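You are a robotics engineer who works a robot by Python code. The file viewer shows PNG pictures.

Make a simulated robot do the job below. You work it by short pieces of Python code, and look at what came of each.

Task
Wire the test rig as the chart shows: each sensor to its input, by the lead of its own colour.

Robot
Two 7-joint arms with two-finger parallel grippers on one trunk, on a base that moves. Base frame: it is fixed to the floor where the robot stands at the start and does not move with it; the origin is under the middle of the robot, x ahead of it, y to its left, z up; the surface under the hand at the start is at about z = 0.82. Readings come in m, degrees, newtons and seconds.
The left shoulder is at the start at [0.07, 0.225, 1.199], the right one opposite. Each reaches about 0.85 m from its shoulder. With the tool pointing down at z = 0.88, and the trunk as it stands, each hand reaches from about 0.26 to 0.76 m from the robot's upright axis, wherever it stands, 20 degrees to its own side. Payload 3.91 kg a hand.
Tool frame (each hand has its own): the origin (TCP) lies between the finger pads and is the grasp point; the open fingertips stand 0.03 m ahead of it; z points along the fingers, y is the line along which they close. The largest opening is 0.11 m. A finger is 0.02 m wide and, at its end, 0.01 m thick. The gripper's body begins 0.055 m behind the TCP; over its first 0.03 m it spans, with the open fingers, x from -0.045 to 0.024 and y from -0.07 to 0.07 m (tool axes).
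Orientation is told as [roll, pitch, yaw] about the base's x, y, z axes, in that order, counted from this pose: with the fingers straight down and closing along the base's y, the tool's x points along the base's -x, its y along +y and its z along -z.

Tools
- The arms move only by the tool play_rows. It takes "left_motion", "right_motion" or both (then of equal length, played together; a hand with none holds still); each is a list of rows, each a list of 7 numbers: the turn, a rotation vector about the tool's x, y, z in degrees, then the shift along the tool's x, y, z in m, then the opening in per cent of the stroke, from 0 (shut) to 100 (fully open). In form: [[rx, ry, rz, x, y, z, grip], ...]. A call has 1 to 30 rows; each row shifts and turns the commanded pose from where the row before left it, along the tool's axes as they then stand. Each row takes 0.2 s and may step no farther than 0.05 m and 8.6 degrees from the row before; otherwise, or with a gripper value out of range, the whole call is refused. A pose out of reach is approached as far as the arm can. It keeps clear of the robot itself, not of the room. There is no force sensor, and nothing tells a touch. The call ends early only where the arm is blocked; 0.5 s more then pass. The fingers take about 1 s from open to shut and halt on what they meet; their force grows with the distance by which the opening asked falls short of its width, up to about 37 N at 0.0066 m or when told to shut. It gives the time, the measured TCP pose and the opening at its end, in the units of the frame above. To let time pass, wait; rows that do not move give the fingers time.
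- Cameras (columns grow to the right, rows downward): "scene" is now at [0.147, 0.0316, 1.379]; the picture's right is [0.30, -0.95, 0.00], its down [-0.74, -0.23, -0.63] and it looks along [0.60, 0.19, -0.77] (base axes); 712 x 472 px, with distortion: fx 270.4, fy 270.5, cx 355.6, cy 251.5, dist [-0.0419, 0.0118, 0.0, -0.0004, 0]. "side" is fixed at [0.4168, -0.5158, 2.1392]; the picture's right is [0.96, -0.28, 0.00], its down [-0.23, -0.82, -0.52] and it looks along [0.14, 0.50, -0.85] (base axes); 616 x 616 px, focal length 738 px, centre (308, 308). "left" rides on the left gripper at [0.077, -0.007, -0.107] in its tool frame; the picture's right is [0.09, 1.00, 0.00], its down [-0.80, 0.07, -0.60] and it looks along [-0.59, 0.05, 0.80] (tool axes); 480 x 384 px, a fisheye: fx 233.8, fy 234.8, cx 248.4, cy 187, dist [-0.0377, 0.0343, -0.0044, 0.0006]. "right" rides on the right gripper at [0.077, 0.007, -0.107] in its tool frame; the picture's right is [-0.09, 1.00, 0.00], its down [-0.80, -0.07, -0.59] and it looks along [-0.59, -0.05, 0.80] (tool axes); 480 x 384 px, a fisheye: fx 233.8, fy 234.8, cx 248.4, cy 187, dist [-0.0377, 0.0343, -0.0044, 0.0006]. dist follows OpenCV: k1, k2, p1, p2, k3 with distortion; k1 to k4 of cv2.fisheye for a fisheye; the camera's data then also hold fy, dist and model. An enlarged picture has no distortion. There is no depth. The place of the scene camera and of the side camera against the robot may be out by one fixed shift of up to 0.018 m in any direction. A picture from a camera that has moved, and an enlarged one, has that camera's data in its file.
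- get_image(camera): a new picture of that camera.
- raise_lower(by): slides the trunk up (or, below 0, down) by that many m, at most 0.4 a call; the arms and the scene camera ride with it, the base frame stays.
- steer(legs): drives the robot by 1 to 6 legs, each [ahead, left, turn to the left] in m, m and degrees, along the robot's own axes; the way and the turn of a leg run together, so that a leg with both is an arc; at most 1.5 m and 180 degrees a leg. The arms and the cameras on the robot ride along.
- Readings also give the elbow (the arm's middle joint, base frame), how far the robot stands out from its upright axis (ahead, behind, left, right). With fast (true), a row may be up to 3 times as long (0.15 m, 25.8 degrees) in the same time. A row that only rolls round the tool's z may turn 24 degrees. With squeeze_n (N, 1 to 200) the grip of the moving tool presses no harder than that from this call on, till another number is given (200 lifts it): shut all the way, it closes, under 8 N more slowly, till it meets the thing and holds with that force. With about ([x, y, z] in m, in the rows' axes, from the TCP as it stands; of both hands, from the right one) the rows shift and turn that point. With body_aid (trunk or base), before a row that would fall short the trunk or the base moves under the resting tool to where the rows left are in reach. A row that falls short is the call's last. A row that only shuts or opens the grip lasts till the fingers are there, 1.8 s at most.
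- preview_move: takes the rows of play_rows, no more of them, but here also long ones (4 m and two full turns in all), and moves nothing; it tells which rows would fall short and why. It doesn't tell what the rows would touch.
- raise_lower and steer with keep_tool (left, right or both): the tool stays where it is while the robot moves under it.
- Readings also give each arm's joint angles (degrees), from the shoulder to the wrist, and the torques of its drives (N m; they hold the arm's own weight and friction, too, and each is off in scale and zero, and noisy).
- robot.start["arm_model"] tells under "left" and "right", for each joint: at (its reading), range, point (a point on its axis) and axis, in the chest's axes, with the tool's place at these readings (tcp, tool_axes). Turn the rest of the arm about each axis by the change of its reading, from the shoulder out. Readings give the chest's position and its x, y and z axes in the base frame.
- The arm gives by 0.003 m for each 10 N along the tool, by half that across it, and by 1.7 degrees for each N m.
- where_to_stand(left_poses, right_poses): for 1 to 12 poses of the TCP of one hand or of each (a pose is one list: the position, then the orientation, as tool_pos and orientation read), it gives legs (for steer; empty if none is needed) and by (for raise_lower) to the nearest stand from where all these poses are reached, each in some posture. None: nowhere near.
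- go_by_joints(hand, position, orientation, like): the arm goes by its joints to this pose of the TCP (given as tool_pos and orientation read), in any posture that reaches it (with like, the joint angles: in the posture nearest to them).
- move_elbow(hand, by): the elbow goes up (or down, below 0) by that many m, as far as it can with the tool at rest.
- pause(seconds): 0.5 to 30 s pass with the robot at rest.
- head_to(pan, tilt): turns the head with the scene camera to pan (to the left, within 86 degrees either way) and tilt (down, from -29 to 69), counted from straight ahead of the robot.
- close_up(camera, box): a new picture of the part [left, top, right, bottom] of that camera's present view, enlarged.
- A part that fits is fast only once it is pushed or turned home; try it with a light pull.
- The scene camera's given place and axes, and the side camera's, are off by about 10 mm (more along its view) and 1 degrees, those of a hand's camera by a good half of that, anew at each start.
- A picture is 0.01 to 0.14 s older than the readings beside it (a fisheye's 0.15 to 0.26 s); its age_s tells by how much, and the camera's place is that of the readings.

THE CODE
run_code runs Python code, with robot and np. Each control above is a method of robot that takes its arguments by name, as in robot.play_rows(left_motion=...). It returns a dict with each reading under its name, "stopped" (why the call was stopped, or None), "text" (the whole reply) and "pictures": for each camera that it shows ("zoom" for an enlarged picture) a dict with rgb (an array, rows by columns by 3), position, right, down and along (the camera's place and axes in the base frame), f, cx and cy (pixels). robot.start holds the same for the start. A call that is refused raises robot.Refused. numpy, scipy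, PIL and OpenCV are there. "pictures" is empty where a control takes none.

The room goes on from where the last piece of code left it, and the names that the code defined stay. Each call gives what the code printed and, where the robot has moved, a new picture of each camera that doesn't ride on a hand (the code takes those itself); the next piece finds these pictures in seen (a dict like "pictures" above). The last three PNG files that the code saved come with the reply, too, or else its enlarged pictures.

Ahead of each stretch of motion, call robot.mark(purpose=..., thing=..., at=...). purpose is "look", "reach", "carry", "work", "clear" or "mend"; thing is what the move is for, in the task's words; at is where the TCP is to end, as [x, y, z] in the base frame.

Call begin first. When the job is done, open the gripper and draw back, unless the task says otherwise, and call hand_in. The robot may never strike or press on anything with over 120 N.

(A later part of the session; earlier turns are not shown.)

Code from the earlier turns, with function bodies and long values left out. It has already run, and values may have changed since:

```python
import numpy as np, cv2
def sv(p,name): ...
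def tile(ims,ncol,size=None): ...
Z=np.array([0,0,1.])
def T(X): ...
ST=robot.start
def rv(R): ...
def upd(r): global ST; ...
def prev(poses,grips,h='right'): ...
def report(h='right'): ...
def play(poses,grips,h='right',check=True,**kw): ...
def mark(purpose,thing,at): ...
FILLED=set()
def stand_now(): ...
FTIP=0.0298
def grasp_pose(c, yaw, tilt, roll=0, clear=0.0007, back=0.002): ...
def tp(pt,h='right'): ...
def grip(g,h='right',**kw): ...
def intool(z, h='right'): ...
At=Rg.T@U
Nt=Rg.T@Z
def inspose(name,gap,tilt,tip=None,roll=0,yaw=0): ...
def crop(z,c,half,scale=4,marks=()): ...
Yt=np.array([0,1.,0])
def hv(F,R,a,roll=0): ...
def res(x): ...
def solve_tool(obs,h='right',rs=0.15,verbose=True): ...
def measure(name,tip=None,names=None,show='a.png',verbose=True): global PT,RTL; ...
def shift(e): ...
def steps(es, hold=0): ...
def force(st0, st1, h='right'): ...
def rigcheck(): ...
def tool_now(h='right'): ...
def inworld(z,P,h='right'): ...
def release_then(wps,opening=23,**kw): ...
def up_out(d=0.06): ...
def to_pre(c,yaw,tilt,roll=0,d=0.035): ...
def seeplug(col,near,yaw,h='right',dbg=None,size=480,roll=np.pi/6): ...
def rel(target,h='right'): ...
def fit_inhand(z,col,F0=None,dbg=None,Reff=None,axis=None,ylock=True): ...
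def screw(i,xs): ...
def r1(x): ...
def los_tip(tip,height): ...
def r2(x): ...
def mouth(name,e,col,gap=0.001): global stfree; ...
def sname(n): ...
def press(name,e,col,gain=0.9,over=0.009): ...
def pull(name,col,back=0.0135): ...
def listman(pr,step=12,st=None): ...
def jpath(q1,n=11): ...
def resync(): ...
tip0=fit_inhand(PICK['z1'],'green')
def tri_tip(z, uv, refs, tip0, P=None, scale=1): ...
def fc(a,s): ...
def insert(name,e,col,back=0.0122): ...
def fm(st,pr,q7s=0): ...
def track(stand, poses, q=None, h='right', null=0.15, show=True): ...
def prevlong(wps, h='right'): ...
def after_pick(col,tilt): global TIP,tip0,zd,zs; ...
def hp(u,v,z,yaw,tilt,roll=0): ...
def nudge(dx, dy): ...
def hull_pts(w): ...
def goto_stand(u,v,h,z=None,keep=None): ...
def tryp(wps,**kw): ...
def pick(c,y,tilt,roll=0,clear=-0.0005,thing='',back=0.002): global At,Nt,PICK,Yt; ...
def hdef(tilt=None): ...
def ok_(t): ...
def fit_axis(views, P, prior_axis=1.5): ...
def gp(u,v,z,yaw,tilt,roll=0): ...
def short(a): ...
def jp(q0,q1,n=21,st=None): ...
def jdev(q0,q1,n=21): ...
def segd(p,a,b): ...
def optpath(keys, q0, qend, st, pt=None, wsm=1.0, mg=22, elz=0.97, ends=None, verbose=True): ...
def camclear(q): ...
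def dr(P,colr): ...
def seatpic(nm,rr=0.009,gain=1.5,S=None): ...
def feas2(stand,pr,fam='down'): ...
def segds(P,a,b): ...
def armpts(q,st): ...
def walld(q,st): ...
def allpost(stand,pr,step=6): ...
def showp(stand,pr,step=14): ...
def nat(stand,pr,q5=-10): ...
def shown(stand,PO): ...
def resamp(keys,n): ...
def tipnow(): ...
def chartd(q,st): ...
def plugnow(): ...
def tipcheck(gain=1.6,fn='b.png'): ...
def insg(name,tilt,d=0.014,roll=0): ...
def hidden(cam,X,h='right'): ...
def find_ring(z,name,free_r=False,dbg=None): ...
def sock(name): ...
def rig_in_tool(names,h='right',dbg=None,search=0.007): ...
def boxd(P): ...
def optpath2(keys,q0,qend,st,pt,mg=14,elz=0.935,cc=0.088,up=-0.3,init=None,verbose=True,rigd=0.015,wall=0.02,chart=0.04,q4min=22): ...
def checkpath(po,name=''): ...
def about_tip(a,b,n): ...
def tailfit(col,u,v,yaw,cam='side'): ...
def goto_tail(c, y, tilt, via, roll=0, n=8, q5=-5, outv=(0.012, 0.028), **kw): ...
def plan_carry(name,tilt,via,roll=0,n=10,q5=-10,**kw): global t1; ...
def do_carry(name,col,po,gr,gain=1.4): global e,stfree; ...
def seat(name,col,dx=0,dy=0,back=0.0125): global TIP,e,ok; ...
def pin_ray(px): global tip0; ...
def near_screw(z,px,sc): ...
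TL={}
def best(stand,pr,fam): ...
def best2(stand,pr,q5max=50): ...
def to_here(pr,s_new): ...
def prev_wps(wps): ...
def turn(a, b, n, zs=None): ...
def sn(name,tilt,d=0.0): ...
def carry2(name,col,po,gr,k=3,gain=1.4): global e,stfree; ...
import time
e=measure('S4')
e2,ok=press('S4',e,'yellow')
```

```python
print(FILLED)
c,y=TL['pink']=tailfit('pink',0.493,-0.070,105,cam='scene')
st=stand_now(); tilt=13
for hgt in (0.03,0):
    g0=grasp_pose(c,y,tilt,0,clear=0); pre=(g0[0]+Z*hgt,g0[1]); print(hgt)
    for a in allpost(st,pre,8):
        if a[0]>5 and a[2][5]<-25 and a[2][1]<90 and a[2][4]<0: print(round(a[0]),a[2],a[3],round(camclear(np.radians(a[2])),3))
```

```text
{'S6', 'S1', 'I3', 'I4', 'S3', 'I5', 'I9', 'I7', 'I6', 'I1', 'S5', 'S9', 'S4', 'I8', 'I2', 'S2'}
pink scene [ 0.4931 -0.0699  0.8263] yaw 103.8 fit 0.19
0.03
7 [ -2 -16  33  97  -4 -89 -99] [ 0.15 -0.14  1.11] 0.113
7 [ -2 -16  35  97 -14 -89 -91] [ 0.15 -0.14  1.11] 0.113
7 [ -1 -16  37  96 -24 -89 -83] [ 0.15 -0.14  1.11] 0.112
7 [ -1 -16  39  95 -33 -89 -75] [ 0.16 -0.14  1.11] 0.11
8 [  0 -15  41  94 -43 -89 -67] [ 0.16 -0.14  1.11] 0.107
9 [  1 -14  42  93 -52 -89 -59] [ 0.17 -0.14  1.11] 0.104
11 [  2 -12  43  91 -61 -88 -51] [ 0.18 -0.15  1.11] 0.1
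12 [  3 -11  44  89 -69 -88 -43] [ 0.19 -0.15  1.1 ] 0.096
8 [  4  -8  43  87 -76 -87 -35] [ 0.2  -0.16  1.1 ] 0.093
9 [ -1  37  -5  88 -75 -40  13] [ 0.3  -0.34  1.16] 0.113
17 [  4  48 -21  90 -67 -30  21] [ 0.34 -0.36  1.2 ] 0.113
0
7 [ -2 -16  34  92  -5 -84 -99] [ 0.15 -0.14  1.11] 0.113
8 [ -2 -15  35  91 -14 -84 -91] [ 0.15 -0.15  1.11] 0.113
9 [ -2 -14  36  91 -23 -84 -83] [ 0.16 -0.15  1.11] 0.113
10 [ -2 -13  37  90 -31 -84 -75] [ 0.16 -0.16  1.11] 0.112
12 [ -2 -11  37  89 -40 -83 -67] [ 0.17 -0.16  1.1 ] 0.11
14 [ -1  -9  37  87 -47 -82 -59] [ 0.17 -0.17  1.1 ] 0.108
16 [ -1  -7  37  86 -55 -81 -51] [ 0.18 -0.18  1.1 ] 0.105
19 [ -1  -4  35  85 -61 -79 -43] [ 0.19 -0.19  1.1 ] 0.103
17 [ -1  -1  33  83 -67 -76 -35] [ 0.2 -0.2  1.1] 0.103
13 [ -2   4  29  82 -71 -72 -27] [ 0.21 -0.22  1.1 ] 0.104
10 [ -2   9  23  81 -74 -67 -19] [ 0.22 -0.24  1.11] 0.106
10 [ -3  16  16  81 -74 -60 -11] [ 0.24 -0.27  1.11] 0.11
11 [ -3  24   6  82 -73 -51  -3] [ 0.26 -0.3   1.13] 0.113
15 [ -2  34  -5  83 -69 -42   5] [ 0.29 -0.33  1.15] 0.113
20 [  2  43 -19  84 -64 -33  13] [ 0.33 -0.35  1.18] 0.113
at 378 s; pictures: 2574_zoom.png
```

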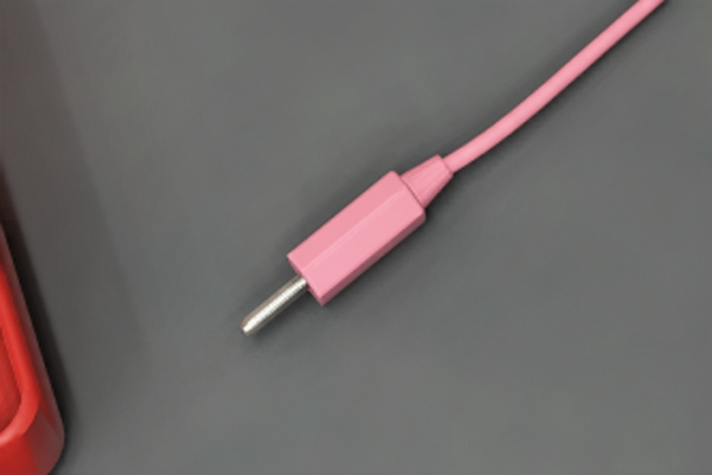

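```python
via=[np.array([0.68,-0.21,0.975]),np.array([0.57,-0.17,0.935]),np.array([0.505,-0.11,0.885])]
g,out,po,gr,okk=goto_tail(c,y,13,via,n=8,qe=np.array([3,-11,44,89,-69,-88,-43]),mg=16,cc=0.089)
print(len(po),okk, prev(po,gr,'right')[:300])
```

```text
[ 0.73  -0.22   0.963] [ 15.  16.  35.  80. -19. -84.   1.] plug [0.96 0.28 0.08] fing [ 0.29 -0.04 -0.96] elz 1.13 cam 0.089
[ 0.689 -0.212  0.973] [  6.  11.  36.  93. -27. -83.  -5.] plug [0.85 0.51 0.1 ] fing [ 0.35 -0.04 -0.94] elz 1.11 cam 0.089
[ 0.652 -0.2    0.965] [  1.   7.  37. 100. -34. -83. -11.] plug [0.72 0.69 0.05] fing [ 0.35 -0.02 -0.94] elz 1.10 cam 0.089
[ 0.614 -0.186  0.951] [ -2.   3.  38. 104. -41. -84. -18.] plug [ 0.56  0.83 -0.03] fing [ 0.31 -0.01 -0.95] elz 1.10 cam 0.089
[ 0.578 -0.173  0.938] [ -5.  -0.  38. 106. -48. -86. -24.] plug [ 0.37  0.92 -0.1 ] fing [ 0.26  0.   -0.97] elz 1.10 cam 0.089
[ 0.549 -0.15   0.919] [ -5.  -3.  38. 105. -55. -87. -29.] plug [ 0.18  0.98 -0.13] fing [ 0.19  0.03 -0.98] elz 1.10 cam 0.089
[ 0.522 -0.126  0.898] [ -4.  -6.  38. 103. -61. -89. -34.] plug [-0.01  0.99 -0.13] fing [ 0.11  0.06 -0.99] elz 1.10 cam 0.090
[ 0.502 -0.097  0.878] [ -1.  -9.  39.  98. -66. -89. -38.] plug [-0.17  0.98 -0.08] fing [ 0.03  0.12 -0.99] elz 1.10 cam 0.092
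OK
 rows 19 rig/tray gap [  4  17  29  44  61  79  97 114 126 138 153 158 144 127 109  83  62  47  41] wall min 0.130 low 0.850
19 True every row is in reach
at 378 s; pictures: scene, side
```

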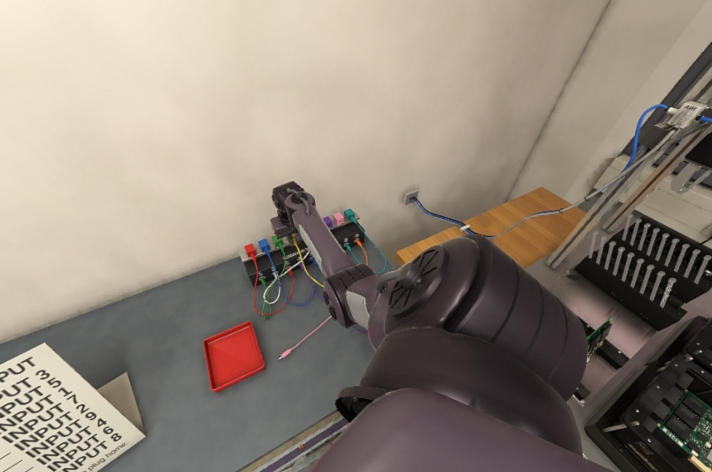

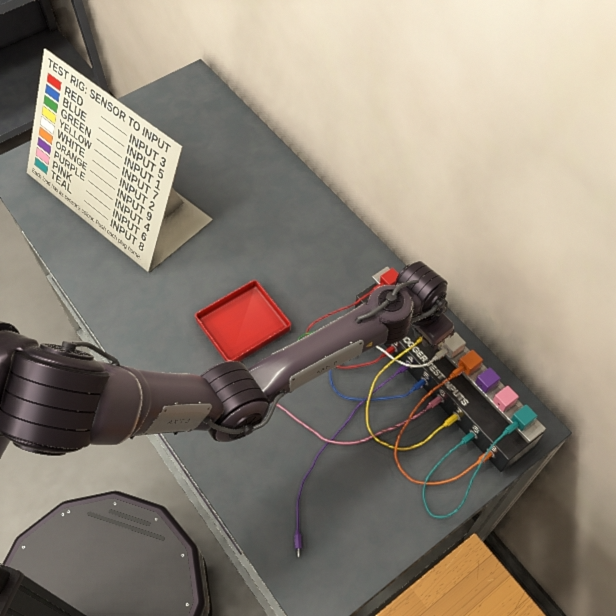

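```python
mark('clear','yellow plug in sensor 4',out[0]); grip(23)
mark('reach','pink lead, loose end',g[0]); r=play(po,gr); print(r['stopped'])
dbg=[]; ca=seeplug('pink',c,y,dbg=dbg); cb=seeplug('pink',c,y,dbg=dbg,roll=0); sv(tile(dbg,len(dbg)),'a.png')
```

```text
t 380.2 tcp [ 0.7708 -0.2279  0.9567] grip 0.0258 read-cmd [-1.6 -0.3  1.1] cam-cmd [-1.5  2.3 -0.5] rot [-0.29  0.05  0.  ]
  q [28.5, 22.3, 32.1, 53.5, -9.4, -77.8, 6.3] el [ 0.37 -0.22  1.17] chest z 1.4013 tq [12.89, 8.32, 1.32, 8.81, -0.06, 0.14, -0.04]
["right joints allow a turn about the tool's z of: [0.0, -140.0]"]
t 384.5 tcp [ 0.4932 -0.0789  0.8823] grip 0.0258 read-cmd [-2.  -0.6  0.5] cam-cmd [-1.8  1.1  2.8] rot [ 0.01  0.01 -0.05]
  q [4.1, -11.1, 45.2, 89.3, -70.8, -88.6, -42.6] el [ 0.19 -0.15  1.11] chest z 1.4011 tq [7.75, 1.41, -1.28, 7.82, -0.12, 0.22, 0.0]
None
plug [ 0.4937 -0.0704  0.8263] yaw 104.9 fit 0.13 off [ 0.6 -0.5  0. ]
plug [ 0.4942 -0.0704  0.8263] yaw 103.6 fit 0.23 off [ 1.  -0.5  0. ]
at 385 s; pictures: scene, side, a.png
```

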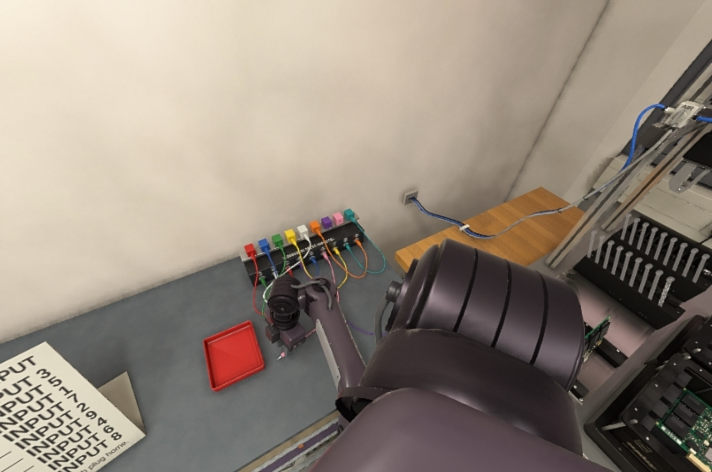

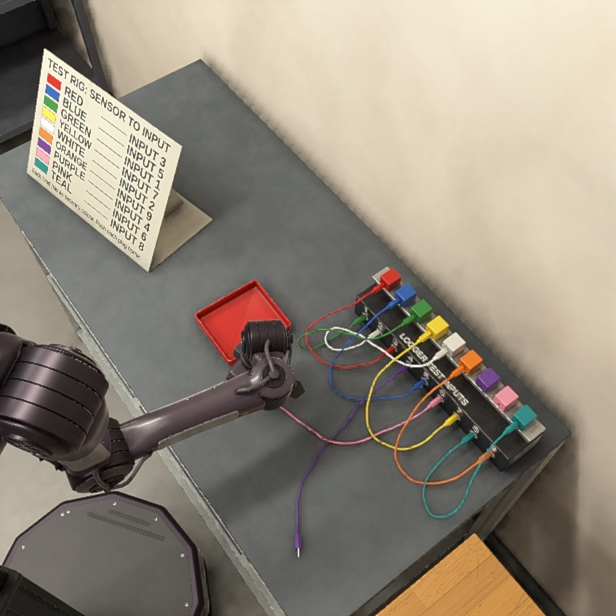

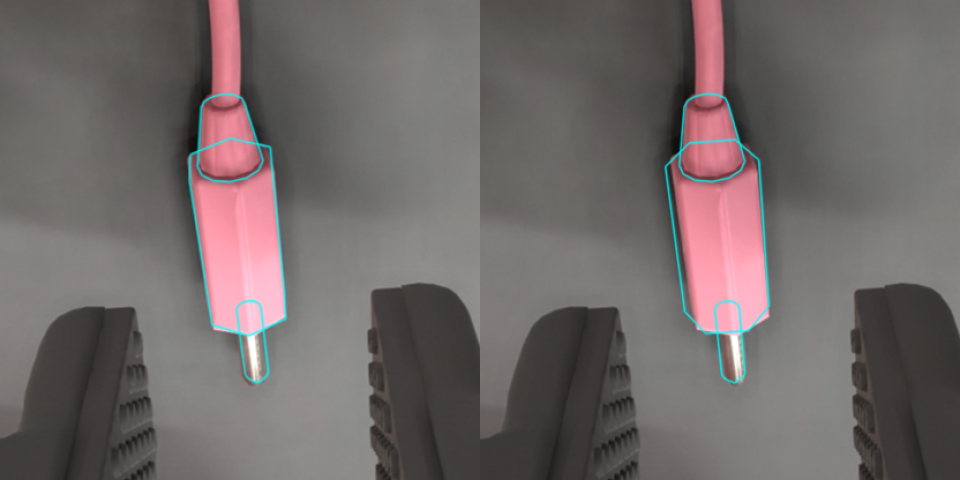

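```python
c,y=ca; y=104.5
pick(c,y,13,0,clear=-0.0011,thing='pink lead, loose end',back=0.002)
after_pick('pink',13); print('hdef',hdef())
```

```text
["right joints allow a turn about the tool's z of: [50.0, -190.0]"]
t 385.8 tcp [ 0.496  -0.0789  0.8517] grip 0.0255 read-cmd [-1.9  0.2  2.7] cam-cmd [-2.4  1.   2. ] rot [-0.02  0.02 -0.28]
  q [-0.1, -3.2, 35.7, 83.4, -63.2, -78.6, -42.2] el [ 0.19 -0.19  1.1 ] chest z 1.4011 tq [6.48, 2.85, -0.95, 7.41, -0.04, 0.38, 0.01]
t 386.5 tcp [ 0.4961 -0.0789  0.8517] grip 0.0105 read-cmd [-1.7  0.2  2.7] cam-cmd [-2.3  1.1  2. ] rot [-0.06 -0.06 -0.28]
  q [-0.2, -3.2, 35.5, 83.5, -63.1, -78.6, -42.2] el [ 0.19 -0.19  1.1 ] chest z 1.4011 tq [6.82, 2.82, -0.02, 6.97, -0.33, 0.06, -0.1]
in hand: ahead 29.34 side -0.17 height 2.15 roll -6 rms 0.044
ahead 0.02722760924990335
hdef 0.003978203171686623
at 387 s; pictures: scene, side, a.png, b.png
```

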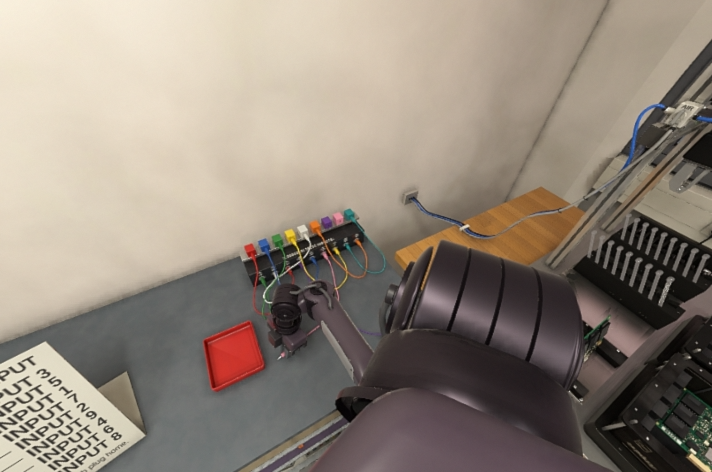

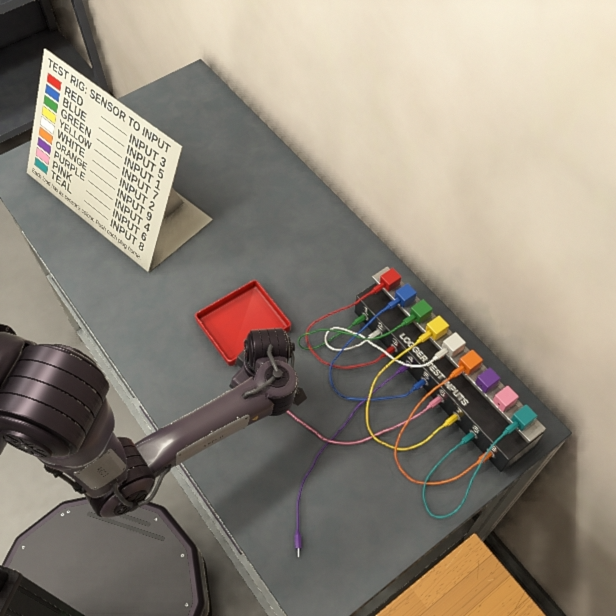

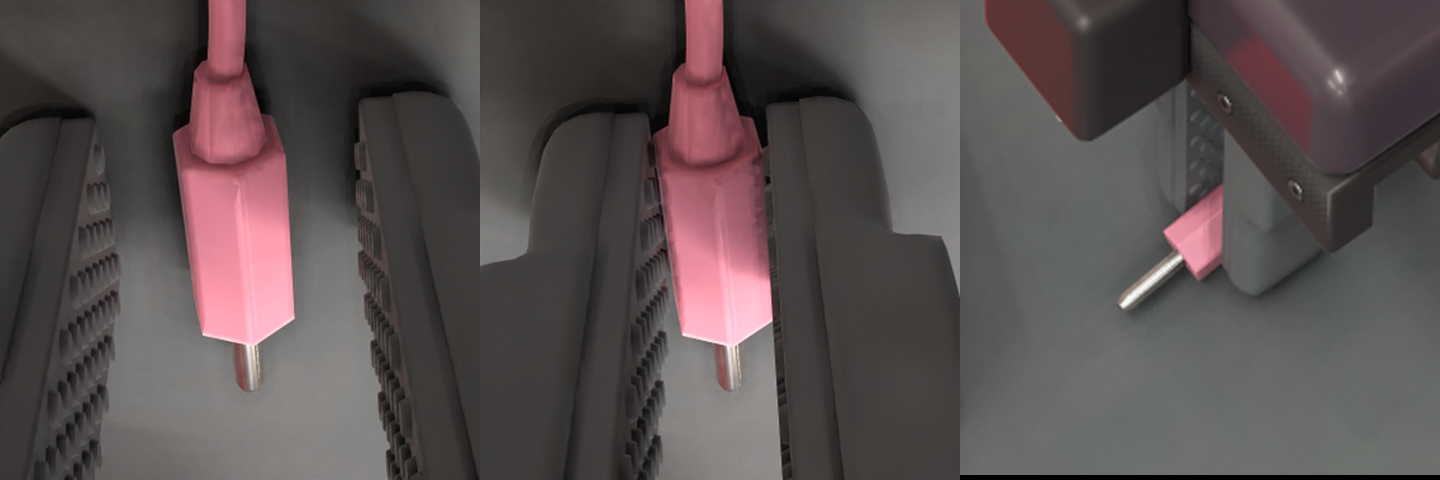

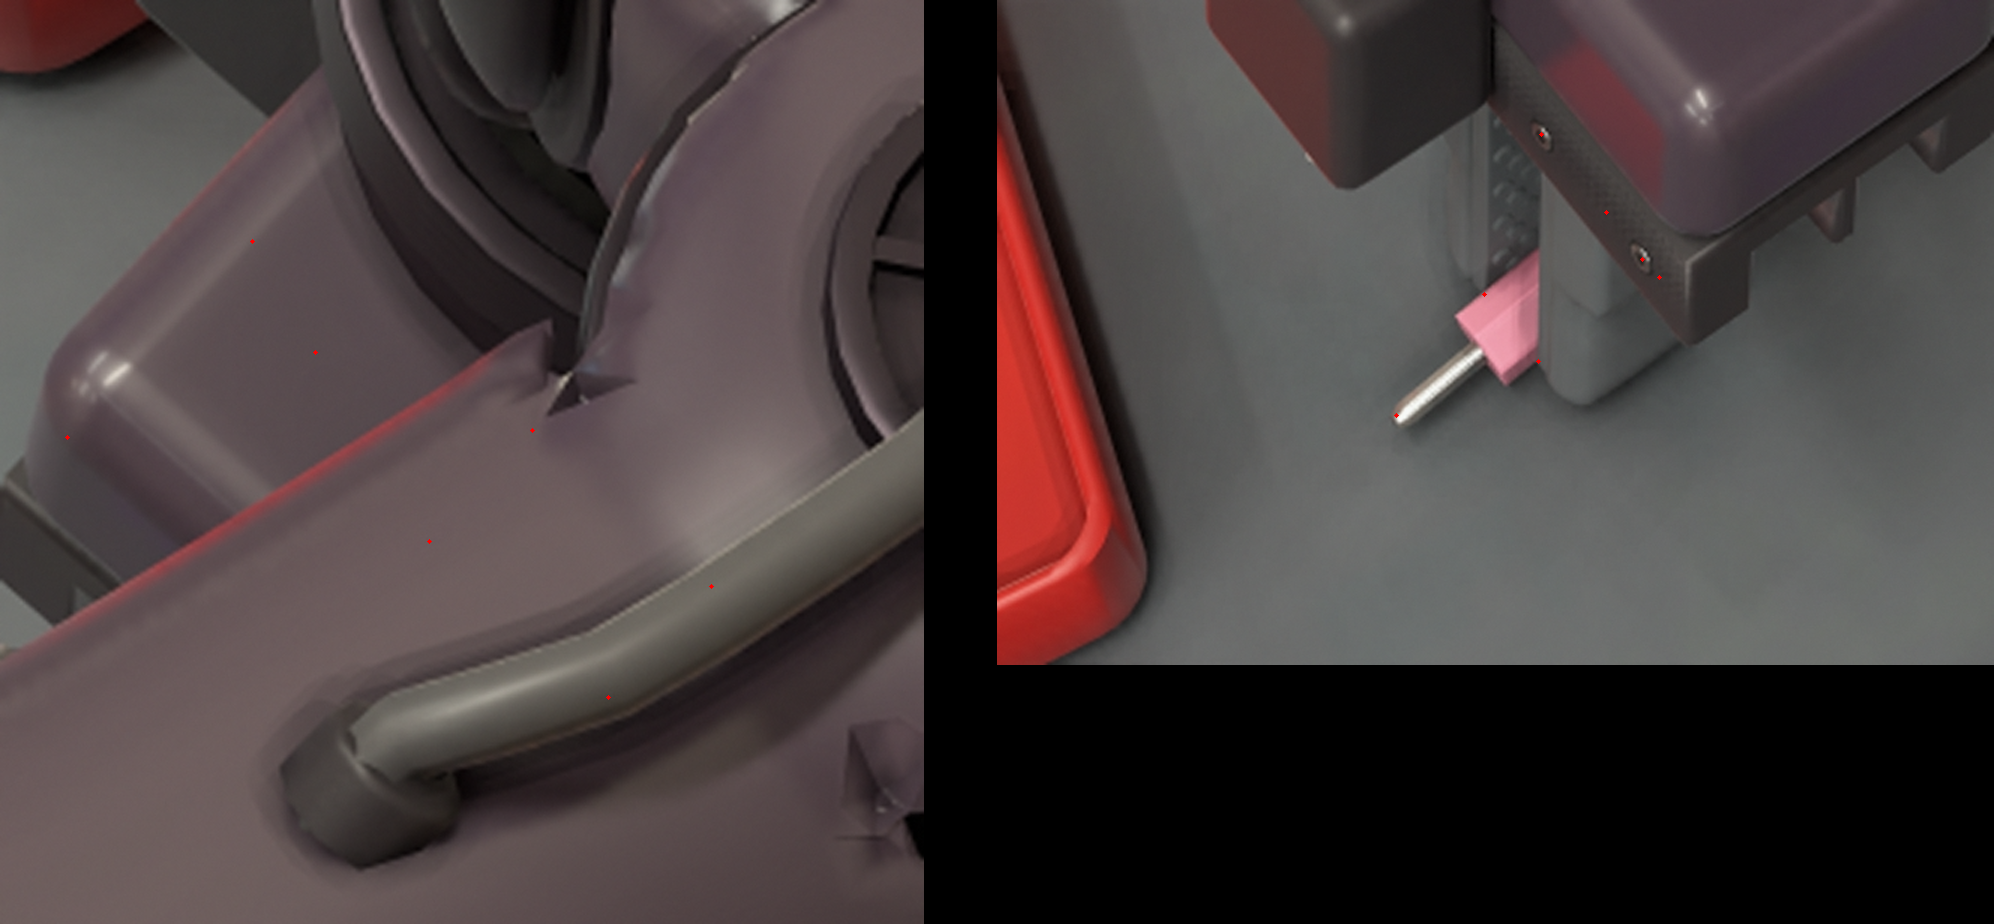

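```python
pin_ray((250,387)); TIP=los_tip(tip0,0.0041); d=TIP-[0,0,FTIP]; print('ahead,side,height',d@At,d@Yt,d@Nt)
po,gr,okk=plan_carry('S8',13,[np.array([0.505,-0.12,0.875]),np.array([0.555,-0.26,0.935]),np.array([0.665,-0.38,0.966])],n=10,cc=0.089,mg=16,q5=0)
print(len(po),okk,[T(p[0]).round(3) for p in po[:5]]); print(prev(po,gr,'right')[:300])
```

```text
was [251.  386.6]
ahead,side,height 0.027146029871221493 -0.00019948240536949067 0.0040999999999999925
[ 0.503 -0.107  0.866] [ -6.  -6.  39.  97. -61. -79. -37.] plug [-0.06  1.   -0.05] fing [ 0.08  0.18 -0.98] elz 1.10 cam 0.101
[ 0.514 -0.145  0.886] [ -9.  -8.  42. 104. -57. -78. -32.] plug [ 0.17  0.98 -0.05] fing [ 0.17  0.15 -0.97] elz 1.10 cam 0.100
[ 0.528 -0.185  0.903] [-10.  -8.  45. 107. -51. -78. -28.] plug [ 0.38  0.92 -0.05] fing [ 0.23  0.09 -0.97] elz 1.10 cam 0.098
[ 0.542 -0.224  0.919] [-10.  -7.  48. 109. -45. -79. -25.] plug [ 0.55  0.83 -0.05] fing [ 0.27  0.03 -0.96] elz 1.10 cam 0.097
[ 0.557 -0.262  0.935] [ -9.  -5.  51. 110. -39. -82. -24.] plug [ 0.69  0.72 -0.05] fing [ 0.29 -0.04 -0.96] elz 1.10 cam 0.094
[ 0.587 -0.295  0.944] [ -5.  -1.  52. 106. -33. -83. -23.] plug [ 0.78  0.62 -0.04] fing [ 0.29 -0.08 -0.95] elz 1.10 cam 0.092
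[ 0.617 -0.327  0.952] [ -1.   4.  54. 100. -27. -85. -23.] plug [ 0.86  0.51 -0.04] fing [ 0.28 -0.11 -0.95] elz 1.10 cam 0.091
[ 0.646 -0.36   0.961] [  3.  10.  55.  92. -20. -86. -24.] plug [ 0.92  0.4  -0.04] fing [ 0.26 -0.12 -0.96] elz 1.11 cam 0.089
[ 0.68  -0.385  0.961] [  9.  17.  55.  82. -14. -86. -24.] plug [ 0.96  0.27 -0.03] fing [ 0.23 -0.1  -0.97] elz 1.12 cam 0.089
[ 0.721 -0.399  0.948] [ 17.  23.  54.  66.  -8. -82. -23.] plug [ 0.99  0.14 -0.02] fing [ 0.22 -0.05 -0.97] elz 1.15 cam 0.093
OK
 rows 20 rig/tray gap [ 42  54  81 104 127 151 177 192 183 165 146 129 111  86  55  38  27  18  18  18] wall min 0.147 low 0.830
20 True [array([ 0.498, -0.08 ,  0.861]), array([ 0.499, -0.091,  0.874]), array([ 0.501, -0.113,  0.889]), array([ 0.506, -0.135,  0.902]), array([ 0.511, -0.157,  0.913])]
every row is in reach
at 387 s; pictures: scene, side
```

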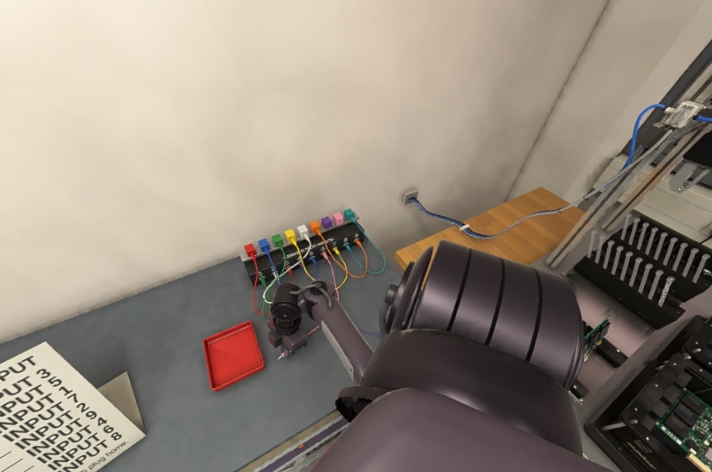

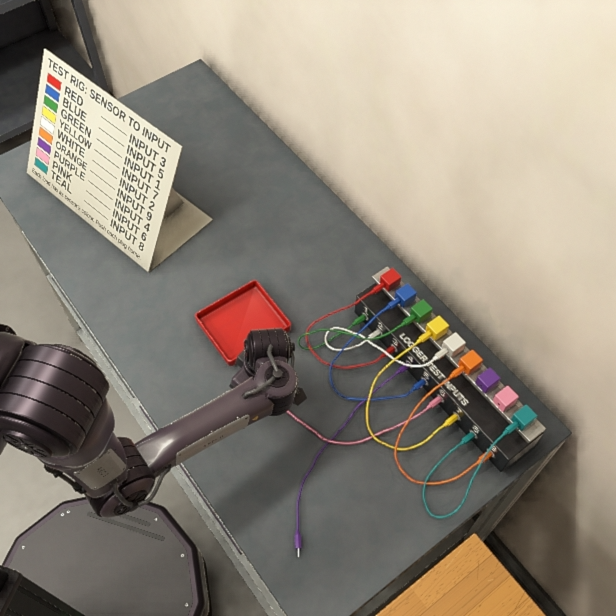

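```python
po=po+[po[-1]]; gr=gr+[gr[-1]]
carry2('S8','pink',po,gr,k=3,gain=1.1)
```

```text
["right joints allow a turn about the tool's z of: [30.0, -200.0]"]
t 388.3 tcp [ 0.5011 -0.1157  0.8899] grip 0.0105 read-cmd [-0.2 -2.7  0.7] cam-cmd [-0.  -0.6  2. ] rot [-0.04 -0.02 -0.16]
  q [-5.0, -6.4, 39.7, 96.8, -63.2, -79.8, -36.4] el [ 0.16 -0.19  1.1 ] chest z 1.4011 tq [6.15, 3.05, -0.5, 7.53, 0.05, 0.16, 0.05]
["right joints allow a turn about the tool's z of: [330.0, -300.0]"]
t 392.6 tcp [ 0.7541 -0.4054  0.9575] grip 0.0105 read-cmd [ 0.4 -0.2  0.2] cam-cmd [1.  2.5 0.4] rot [-0.05  0.17 -0.04]
  q [23.8, 33.2, 51.8, 46.8, -17.7, -74.1, -6.2] el [ 0.37 -0.29  1.18] chest z 1.4005 tq [9.09, 13.38, 0.5, 8.99, -0.04, 0.3, 0.02]
camclear 0.09895027804489034
seen ['R3', 'R4', 'R5', 'R6', 'R7', 'R8', 'R9', 'S7', 'S8'] res mrad [0.04 0.21 0.52 0.18 0.21 0.04 0.22 0.21 0.31] dp [ 0.4 -0.9 -0.2] dr [ 0.05 -0.06  0.1 ]
S8 tip-socket (in,left,up) mm [-7.95  0.32 -0.02] axis yaw 0.08 pitch -0.13 seen-cmd [1.11 0.28 0.05]
at 393 s; pictures: scene, side, a.png, b.png
```

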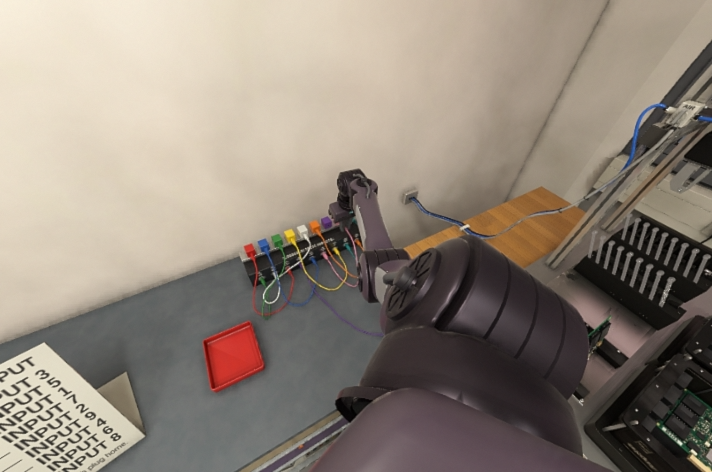

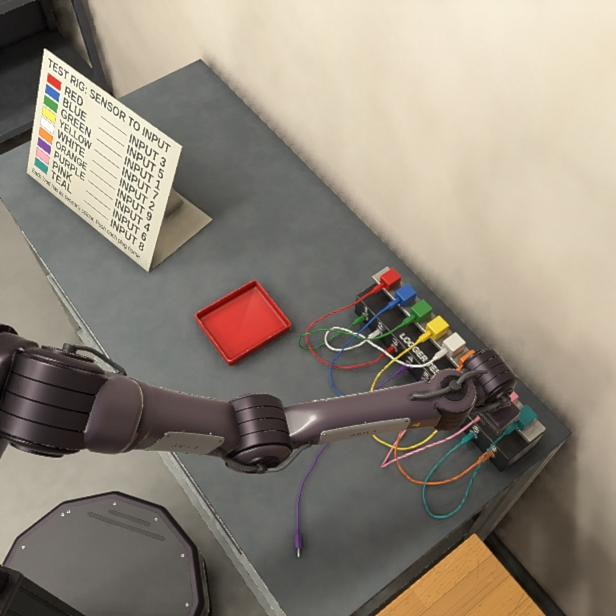

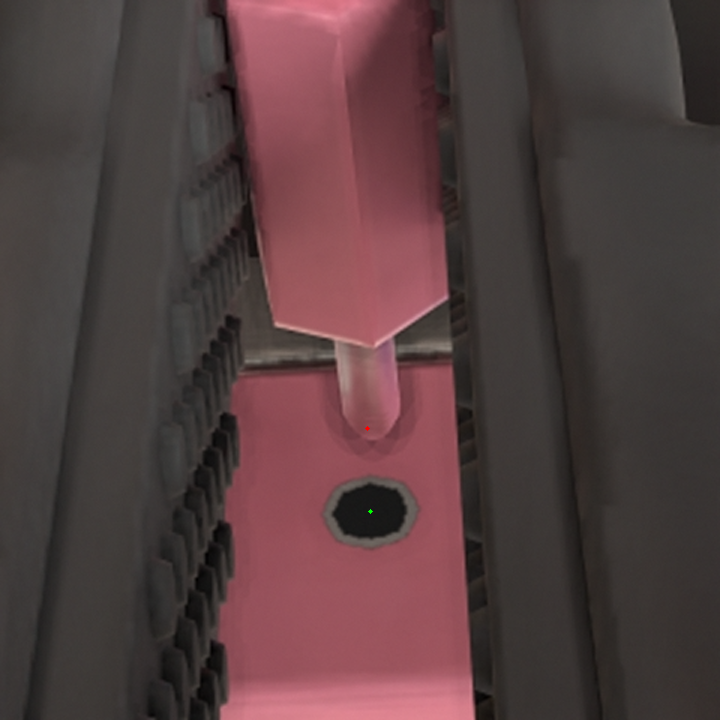

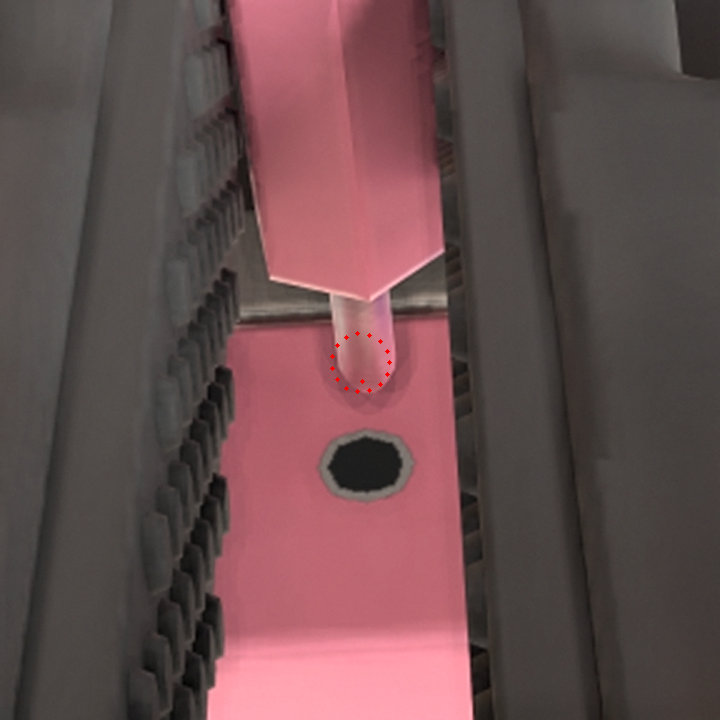

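```python
TIP=nudge(5,2); FILLED.add('S8'); e=measure('S8',show=None,verbose=False)
e=e+np.array([0,0.001,0]); e,ok=insert('S8',e,'pink',back=0.0127)
```

```text
S8 tip-socket (in,left,up) mm [-7.79  0.67  0.08] axis yaw 0.08 pitch -0.17 seen-cmd [1.18 0.34 0.08]
["right joints allow a turn about the tool's z of: [320.0, -230.0]"]
t 393.7 tcp [ 0.7605 -0.4059  0.9578] grip 0.0105 read-cmd [0.  1.  0.6] cam-cmd [-0.7  1.1  0.3] rot [-0.04  0.2   0.01]
  q [25.3, 34.7, 50.5, 43.5, -17.0, -72.9, -6.6] el [ 0.38 -0.29  1.19] chest z 1.4005 tq [10.02, 13.66, 0.31, 8.73, -0.03, 0.33, -0.07]
seen ['R4', 'R5', 'R6', 'R7', 'R8', 'R9', 'S7'] res mrad [0.09 0.39 0.05 0.12 0.25 0.08 0.17] dp [-0.8  0.2  0.6] dr [ 0.06 -0.03  0.07]
S8 tip-socket (in,left,up) mm [-3.22 -0.12  1.03] axis yaw 0.08 pitch -0.07 seen-cmd [-1.09  1.2   1.05]
["right joints allow a turn about the tool's z of: [260.0, -210.0]"]
t 394.8 tcp [ 0.7677 -0.4068  0.9576] grip 0.0105 read-cmd [-2.1 -0.1  1.3] cam-cmd [-2.8  1.8  0.9] rot [-0.06  0.36 -0.03]
  q [27.6, 36.6, 48.5, 39.2, -15.9, -71.4, -7.0] el [ 0.39 -0.29  1.2 ] chest z 1.4017 tq [11.18, 13.43, 0.06, 9.0, -0.05, 1.17, -0.16]
S8 tip-socket (in,left,up) mm [3.48 0.04 0.45] axis yaw 0.06 pitch -0.26 seen-cmd [-3.52  1.29  1.51]
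force [ 4.4 -0.  -2.1]
["right joints allow a turn about the tool's z of: [230.0, -190.0]"]
t 396.1 tcp [ 0.7766 -0.4065  0.9575] grip 0.0105 read-cmd [-10.1   0.2   1.2] cam-cmd [-9.2  2.   1. ] rot [-0.2   1.31 -0.11]
  q [33.2, 40.4, 43.7, 29.6, -13.2, -68.4, -8.5] el [ 0.41 -0.29  1.22] chest z 1.4006 tq [16.56, 13.04, 0.7, 13.06, -0.69, 3.98, 0.0]
S8 tip-socket (in,left,up) mm [13.63  0.05  0.35] axis yaw -0.09 pitch -1.16 seen-cmd [-9.98  1.39  1.94]
force [17.9  2.2 -1.7]
["right joints allow a turn about the tool's z of: [250.0, -210.0]"]
t 397.2 tcp [ 0.7762 -0.4056  0.957 ] grip 0.0105 read-cmd [2.2 1.2 0.7] cam-cmd [1.4 0.9 0.4] rot [-0.2  -0.15 -0.06]
  q [28.9, 37.6, 47.3, 37.1, -15.3, -70.0, -7.2] el [ 0.4  -0.29  1.21] chest z 1.4018 tq [9.18, 11.93, 0.53, 7.85, -0.31, -0.42, -0.03]
S8 tip-socket (in,left,up) mm [13.39  0.04  0.75] axis yaw -0.04 pitch 0.19 seen-cmd [1.89 1.4  1.55]
force [-3.4  2.   0.3]
HOLDS
at 397 s; pictures: scene, side, a.png
```

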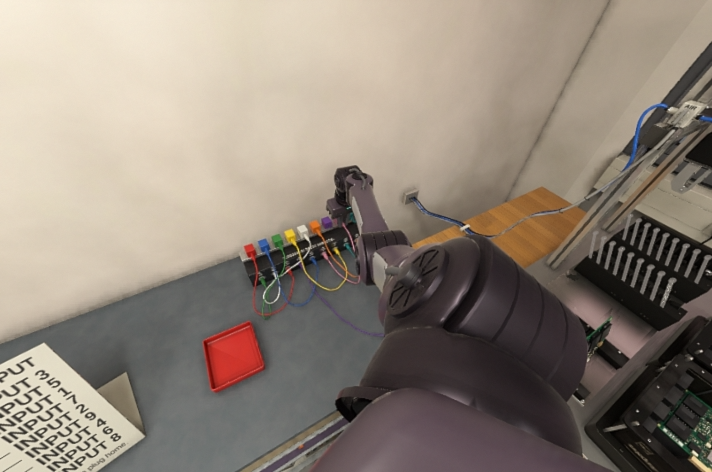

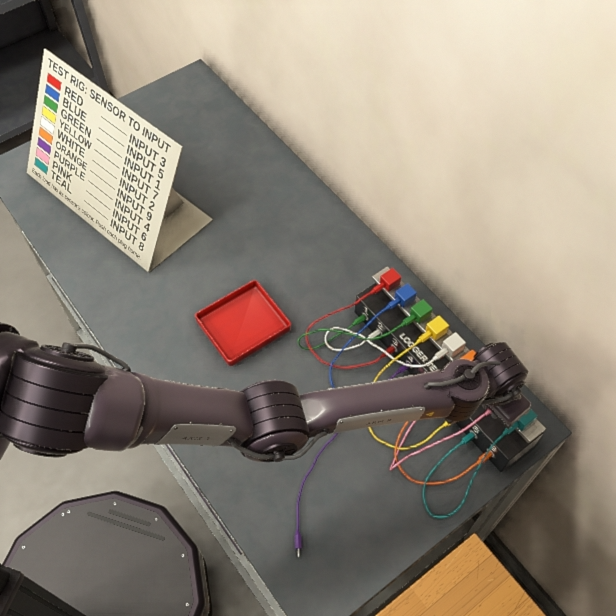

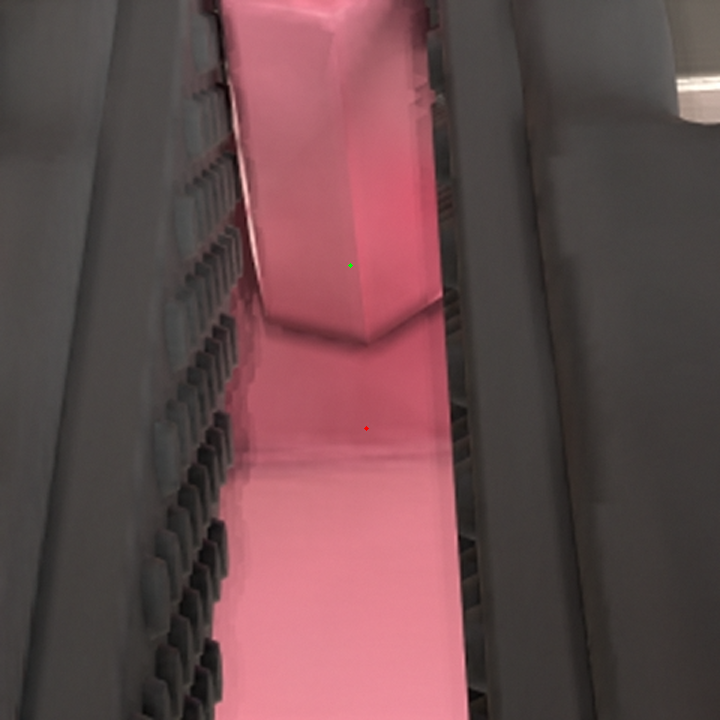

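```python
c,y=TL['purple']=tailfit('purple',0.387,-0.362,236)
st=stand_now(); tilt=13
g0=grasp_pose(c,y,tilt,0,clear=0); pre=(g0[0]+Z*0.03,g0[1])
cand=[a for a in allpost(st,pre,6) if a[0]>8 and a[2][5]<-25 and a[2][6]>0 and a[2][1]<30]
for a in cand: print(round(a[0]),a[2],a[3])
qe=min(cand,key=lambda a:abs(a[2][4]-50))[2]
via=[np.array([0.68,-0.40,0.975]),np.array([0.55,-0.39,0.94]),np.array([0.43,-0.37,0.89])]
g,out,po,gr,okk=goto_tail(c,y,tilt,via,n=8,qe=qe,mg=16,cc=0.089)
print(len(po),okk, prev(po,gr,'right')[:300])
```

```text
purple side [ 0.3873 -0.3623  0.8263] yaw 236.0 fit 0.12
14 [-22  -2  33 102  70 -90  57] [ 0.11 -0.26  1.12]
20 [-23  -3  34 103  63 -89  63] [ 0.1  -0.26  1.12]
19 [-24  -4  35 104  56 -89  69] [ 0.09 -0.26  1.12]
18 [-25  -5  36 105  49 -89  75] [ 0.09 -0.25  1.12]
17 [-25  -6  37 106  41 -89  81] [ 0.08 -0.25  1.12]
16 [-26  -7  39 107  34 -89  87] [ 0.08 -0.25  1.13]
15 [-26  -8  40 107  26 -89  93] [ 0.07 -0.25  1.13]
14 [-26  -9  42 108  18 -88  99] [ 0.07 -0.25  1.13]
14 [-26  -9  44 108  10 -88 105] [ 0.07 -0.24  1.13]
13 [-26 -10  46 108   2 -88 111] [ 0.07 -0.24  1.13]
13 [-26 -10  48 108  -5 -88 117] [ 0.07 -0.24  1.13]
13 [-25 -10  50 108 -13 -88 123] [ 0.07 -0.24  1.13]
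13 [-25 -10  52 108 -21 -89 129] [ 0.07 -0.24  1.13]
13 [-24 -10  53 107 -29 -89 135] [ 0.08 -0.24  1.12]
14 [-23  -9  55 107 -37 -89 141] [ 0.08 -0.24  1.12]
14 [-22  -9  57 106 -44 -89 147] [ 0.09 -0.24  1.12]
15 [-21  -8  58 105 -51 -89 153] [ 0.09 -0.24  1.12]
13 [-20  -7  60 104 -59 -89 159] [ 0.1  -0.24  1.12]
[ 0.727 -0.404  0.964] [ 16.  28.  47.  66.  -9. -85.  10.] plug [ 0.95 -0.31 -0.02] fing [ 0.17 -0.14 -0.98] elz 1.16 cam 0.089
[ 0.68  -0.4    0.975] [  7.  21.  47.  82.  -2. -90.  24.] plug [ 0.82 -0.57  0.03] fing [ 0.17 -0.2  -0.96] elz 1.13 cam 0.089
[ 0.635 -0.397  0.963] [ -0.  16.  46.  91.   5. -91.  33.] plug [ 0.65 -0.76  0.04] fing [ 0.15 -0.23 -0.96] elz 1.12 cam 0.093
[ 0.59  -0.393  0.951] [ -7.  12.  45.  97.  13. -93.  42.] plug [ 0.45 -0.89  0.03] fing [ 0.11 -0.23 -0.97] elz 1.11 cam 0.097
[ 0.545 -0.389  0.938] [-12.   8.  44. 102.  20. -94.  49.] plug [ 0.25 -0.97  0.01] fing [ 0.07 -0.23 -0.97] elz 1.11 cam 0.101
[ 0.502 -0.382  0.92 ] [-17.   4.  43. 106.  28. -94.  56.] plug [ 0.03 -1.   -0.01] fing [ 0.03 -0.21 -0.98] elz 1.11 cam 0.104
[ 0.459 -0.375  0.902] [-21.   0.  41. 108.  35. -93.  62.] plug [-0.18 -0.98 -0.03] fing [-0.02 -0.19 -0.98] elz 1.12 cam 0.107
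[ 0.418 -0.367  0.882] [-24.  -3.  39. 108.  42. -93.  69.] plug [-0.39 -0.92 -0.03] fing [-0.08 -0.18 -0.98] elz 1.12 cam 0.110
OK
 rows 20 rig/tray gap [  2  16  29  45  62  81 100 118 133 151 172 194 218 232 246 261 277 275 271 269] wall min 0.131 low 0.850
20 True every row is in reach
at 397 s; pictures: scene, side, 2690_zoom.png
```

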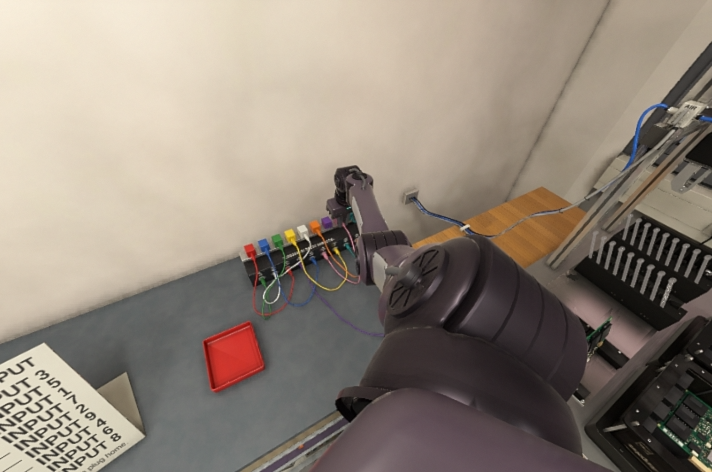

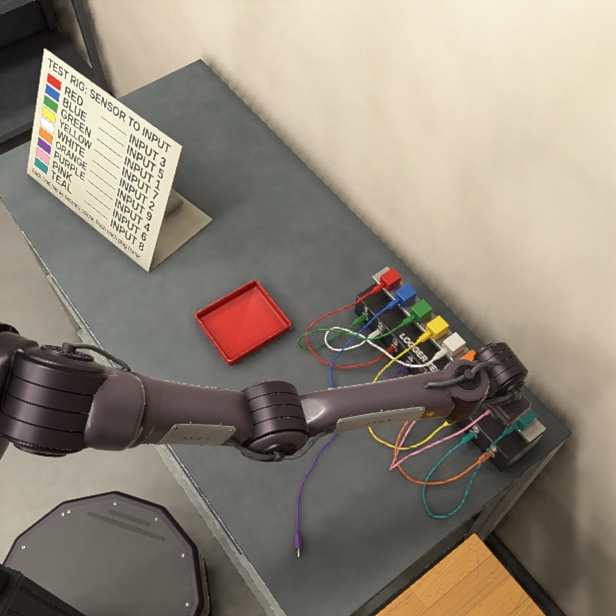

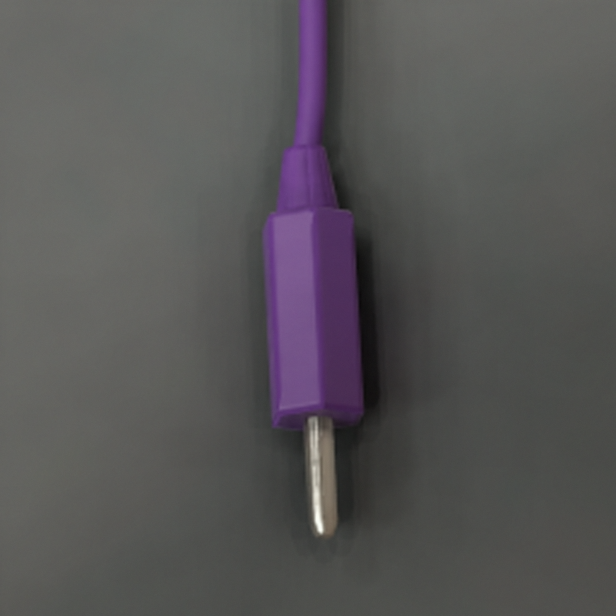

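```python
mark('clear','pink plug in sensor 8',out[0]); grip(23)
mark('reach','purple lead, loose end',g[0]); r=play(po,gr); print(r['stopped'])
dbg=[]; ca=seeplug('purple',c,y,dbg=dbg); cb=seeplug('purple',c,y,dbg=dbg,roll=0); sv(tile(dbg,len(dbg)),'a.png')
```

```text
t 398.3 tcp [ 0.7747 -0.4076  0.9573] grip 0.0256 read-cmd [ 0.6 -0.8  1. ] cam-cmd [-0.4  0.8  2. ] rot [ 0.05  0.38 -0.14]
  q [29.3, 37.8, 47.3, 36.3, -15.3, -70.3, -7.3] el [ 0.4  -0.29  1.21] chest z 1.4001 tq [10.22, 13.4, 0.67, 9.46, -0.09, 0.21, 0.0]
["right joints allow a turn about the tool's z of: [120.0, -350.0]"]
t 403.4 tcp [ 0.3942 -0.3565  0.8828] grip 0.0256 read-cmd [ 2.  -1.4  1. ] cam-cmd [0.1 1.4 0.8] rot [-0.21  0.09 -0.06]
  q [-24.5, -4.8, 36.2, 105.0, 47.1, -89.4, 76.4] el [ 0.08 -0.26  1.12] chest z 1.4015 tq [-0.02, 3.57, 2.27, 7.97, 0.33, 0.01, 0.02]
None
plug [ 0.388  -0.3632  0.8263] yaw 236.6 fit 0.16 off [ 0.7 -1.   0. ]
plug [ 0.3872 -0.3629  0.8263] yaw 235.2 fit 0.47 off [-0.1 -0.6  0. ]
at 403 s; pictures: scene, side, a.png
```

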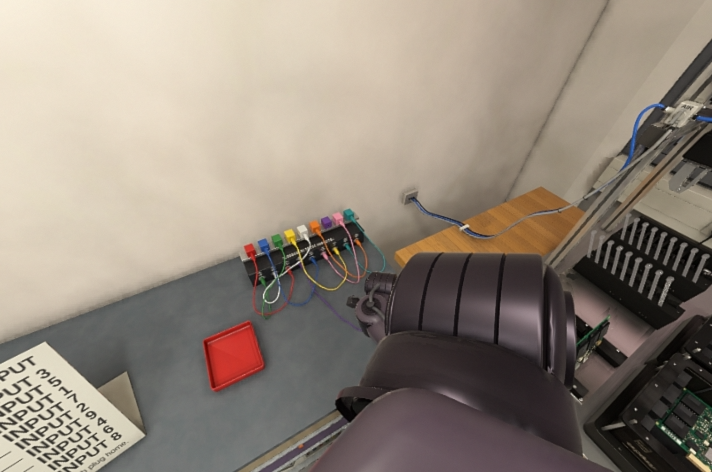

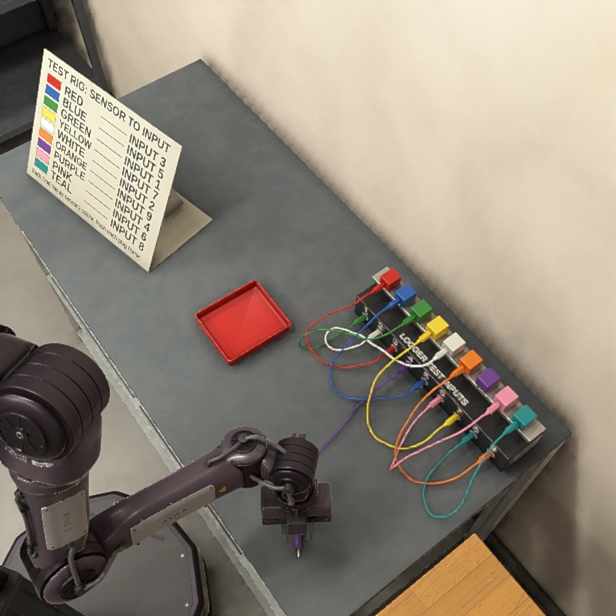

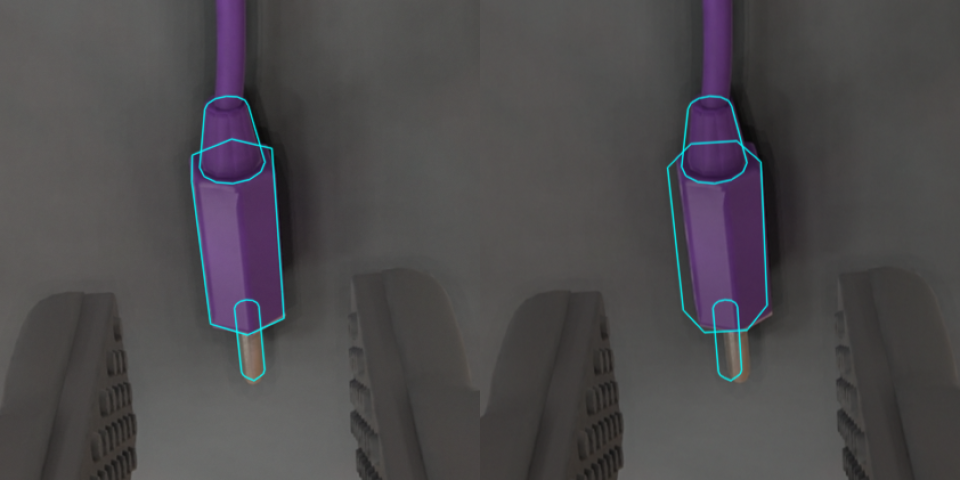

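```python
c,y=ca
pick(c,y,13,0,clear=-0.0011,thing='purple lead, loose end',back=0.002)
after_pick('purple',13); print('hdef',hdef())
```

```text
["right joints allow a turn about the tool's z of: [80.0, -360.0]"]
t 404.5 tcp [ 0.3918 -0.3567  0.8524] grip 0.0256 read-cmd [ 0.1 -0.6  2.6] cam-cmd [-0.1  0.2  0.9] rot [-0.04 -0.1  -0.13]
  q [-19.3, -8.9, 41.5, 99.3, 44.0, -82.7, 73.0] el [ 0.09 -0.22  1.12] chest z 1.4015 tq [0.08, 3.08, 1.4, 7.15, 0.1, 0.2, 0.02]
t 405.3 tcp [ 0.3917 -0.3567  0.8525] grip 0.0103 read-cmd [-0.  -0.7  2.7] cam-cmd [-0.1  0.2  0.9] rot [-0.11 -0.06 -0.12]
  q [-19.5, -8.8, 41.3, 99.3, 44.1, -82.8, 73.1] el [ 0.09 -0.23  1.11] chest z 1.4015 tq [0.83, 3.13, 1.53, 7.89, 0.16, 0.29, -0.06]
in hand: ahead 31.65 side -0.07 height -0.23 roll -5 rms 0.029
ahead 0.02708402450553054
hdef 0.003749593288373876
at 405 s; pictures: scene, side, a.png, b.png
```

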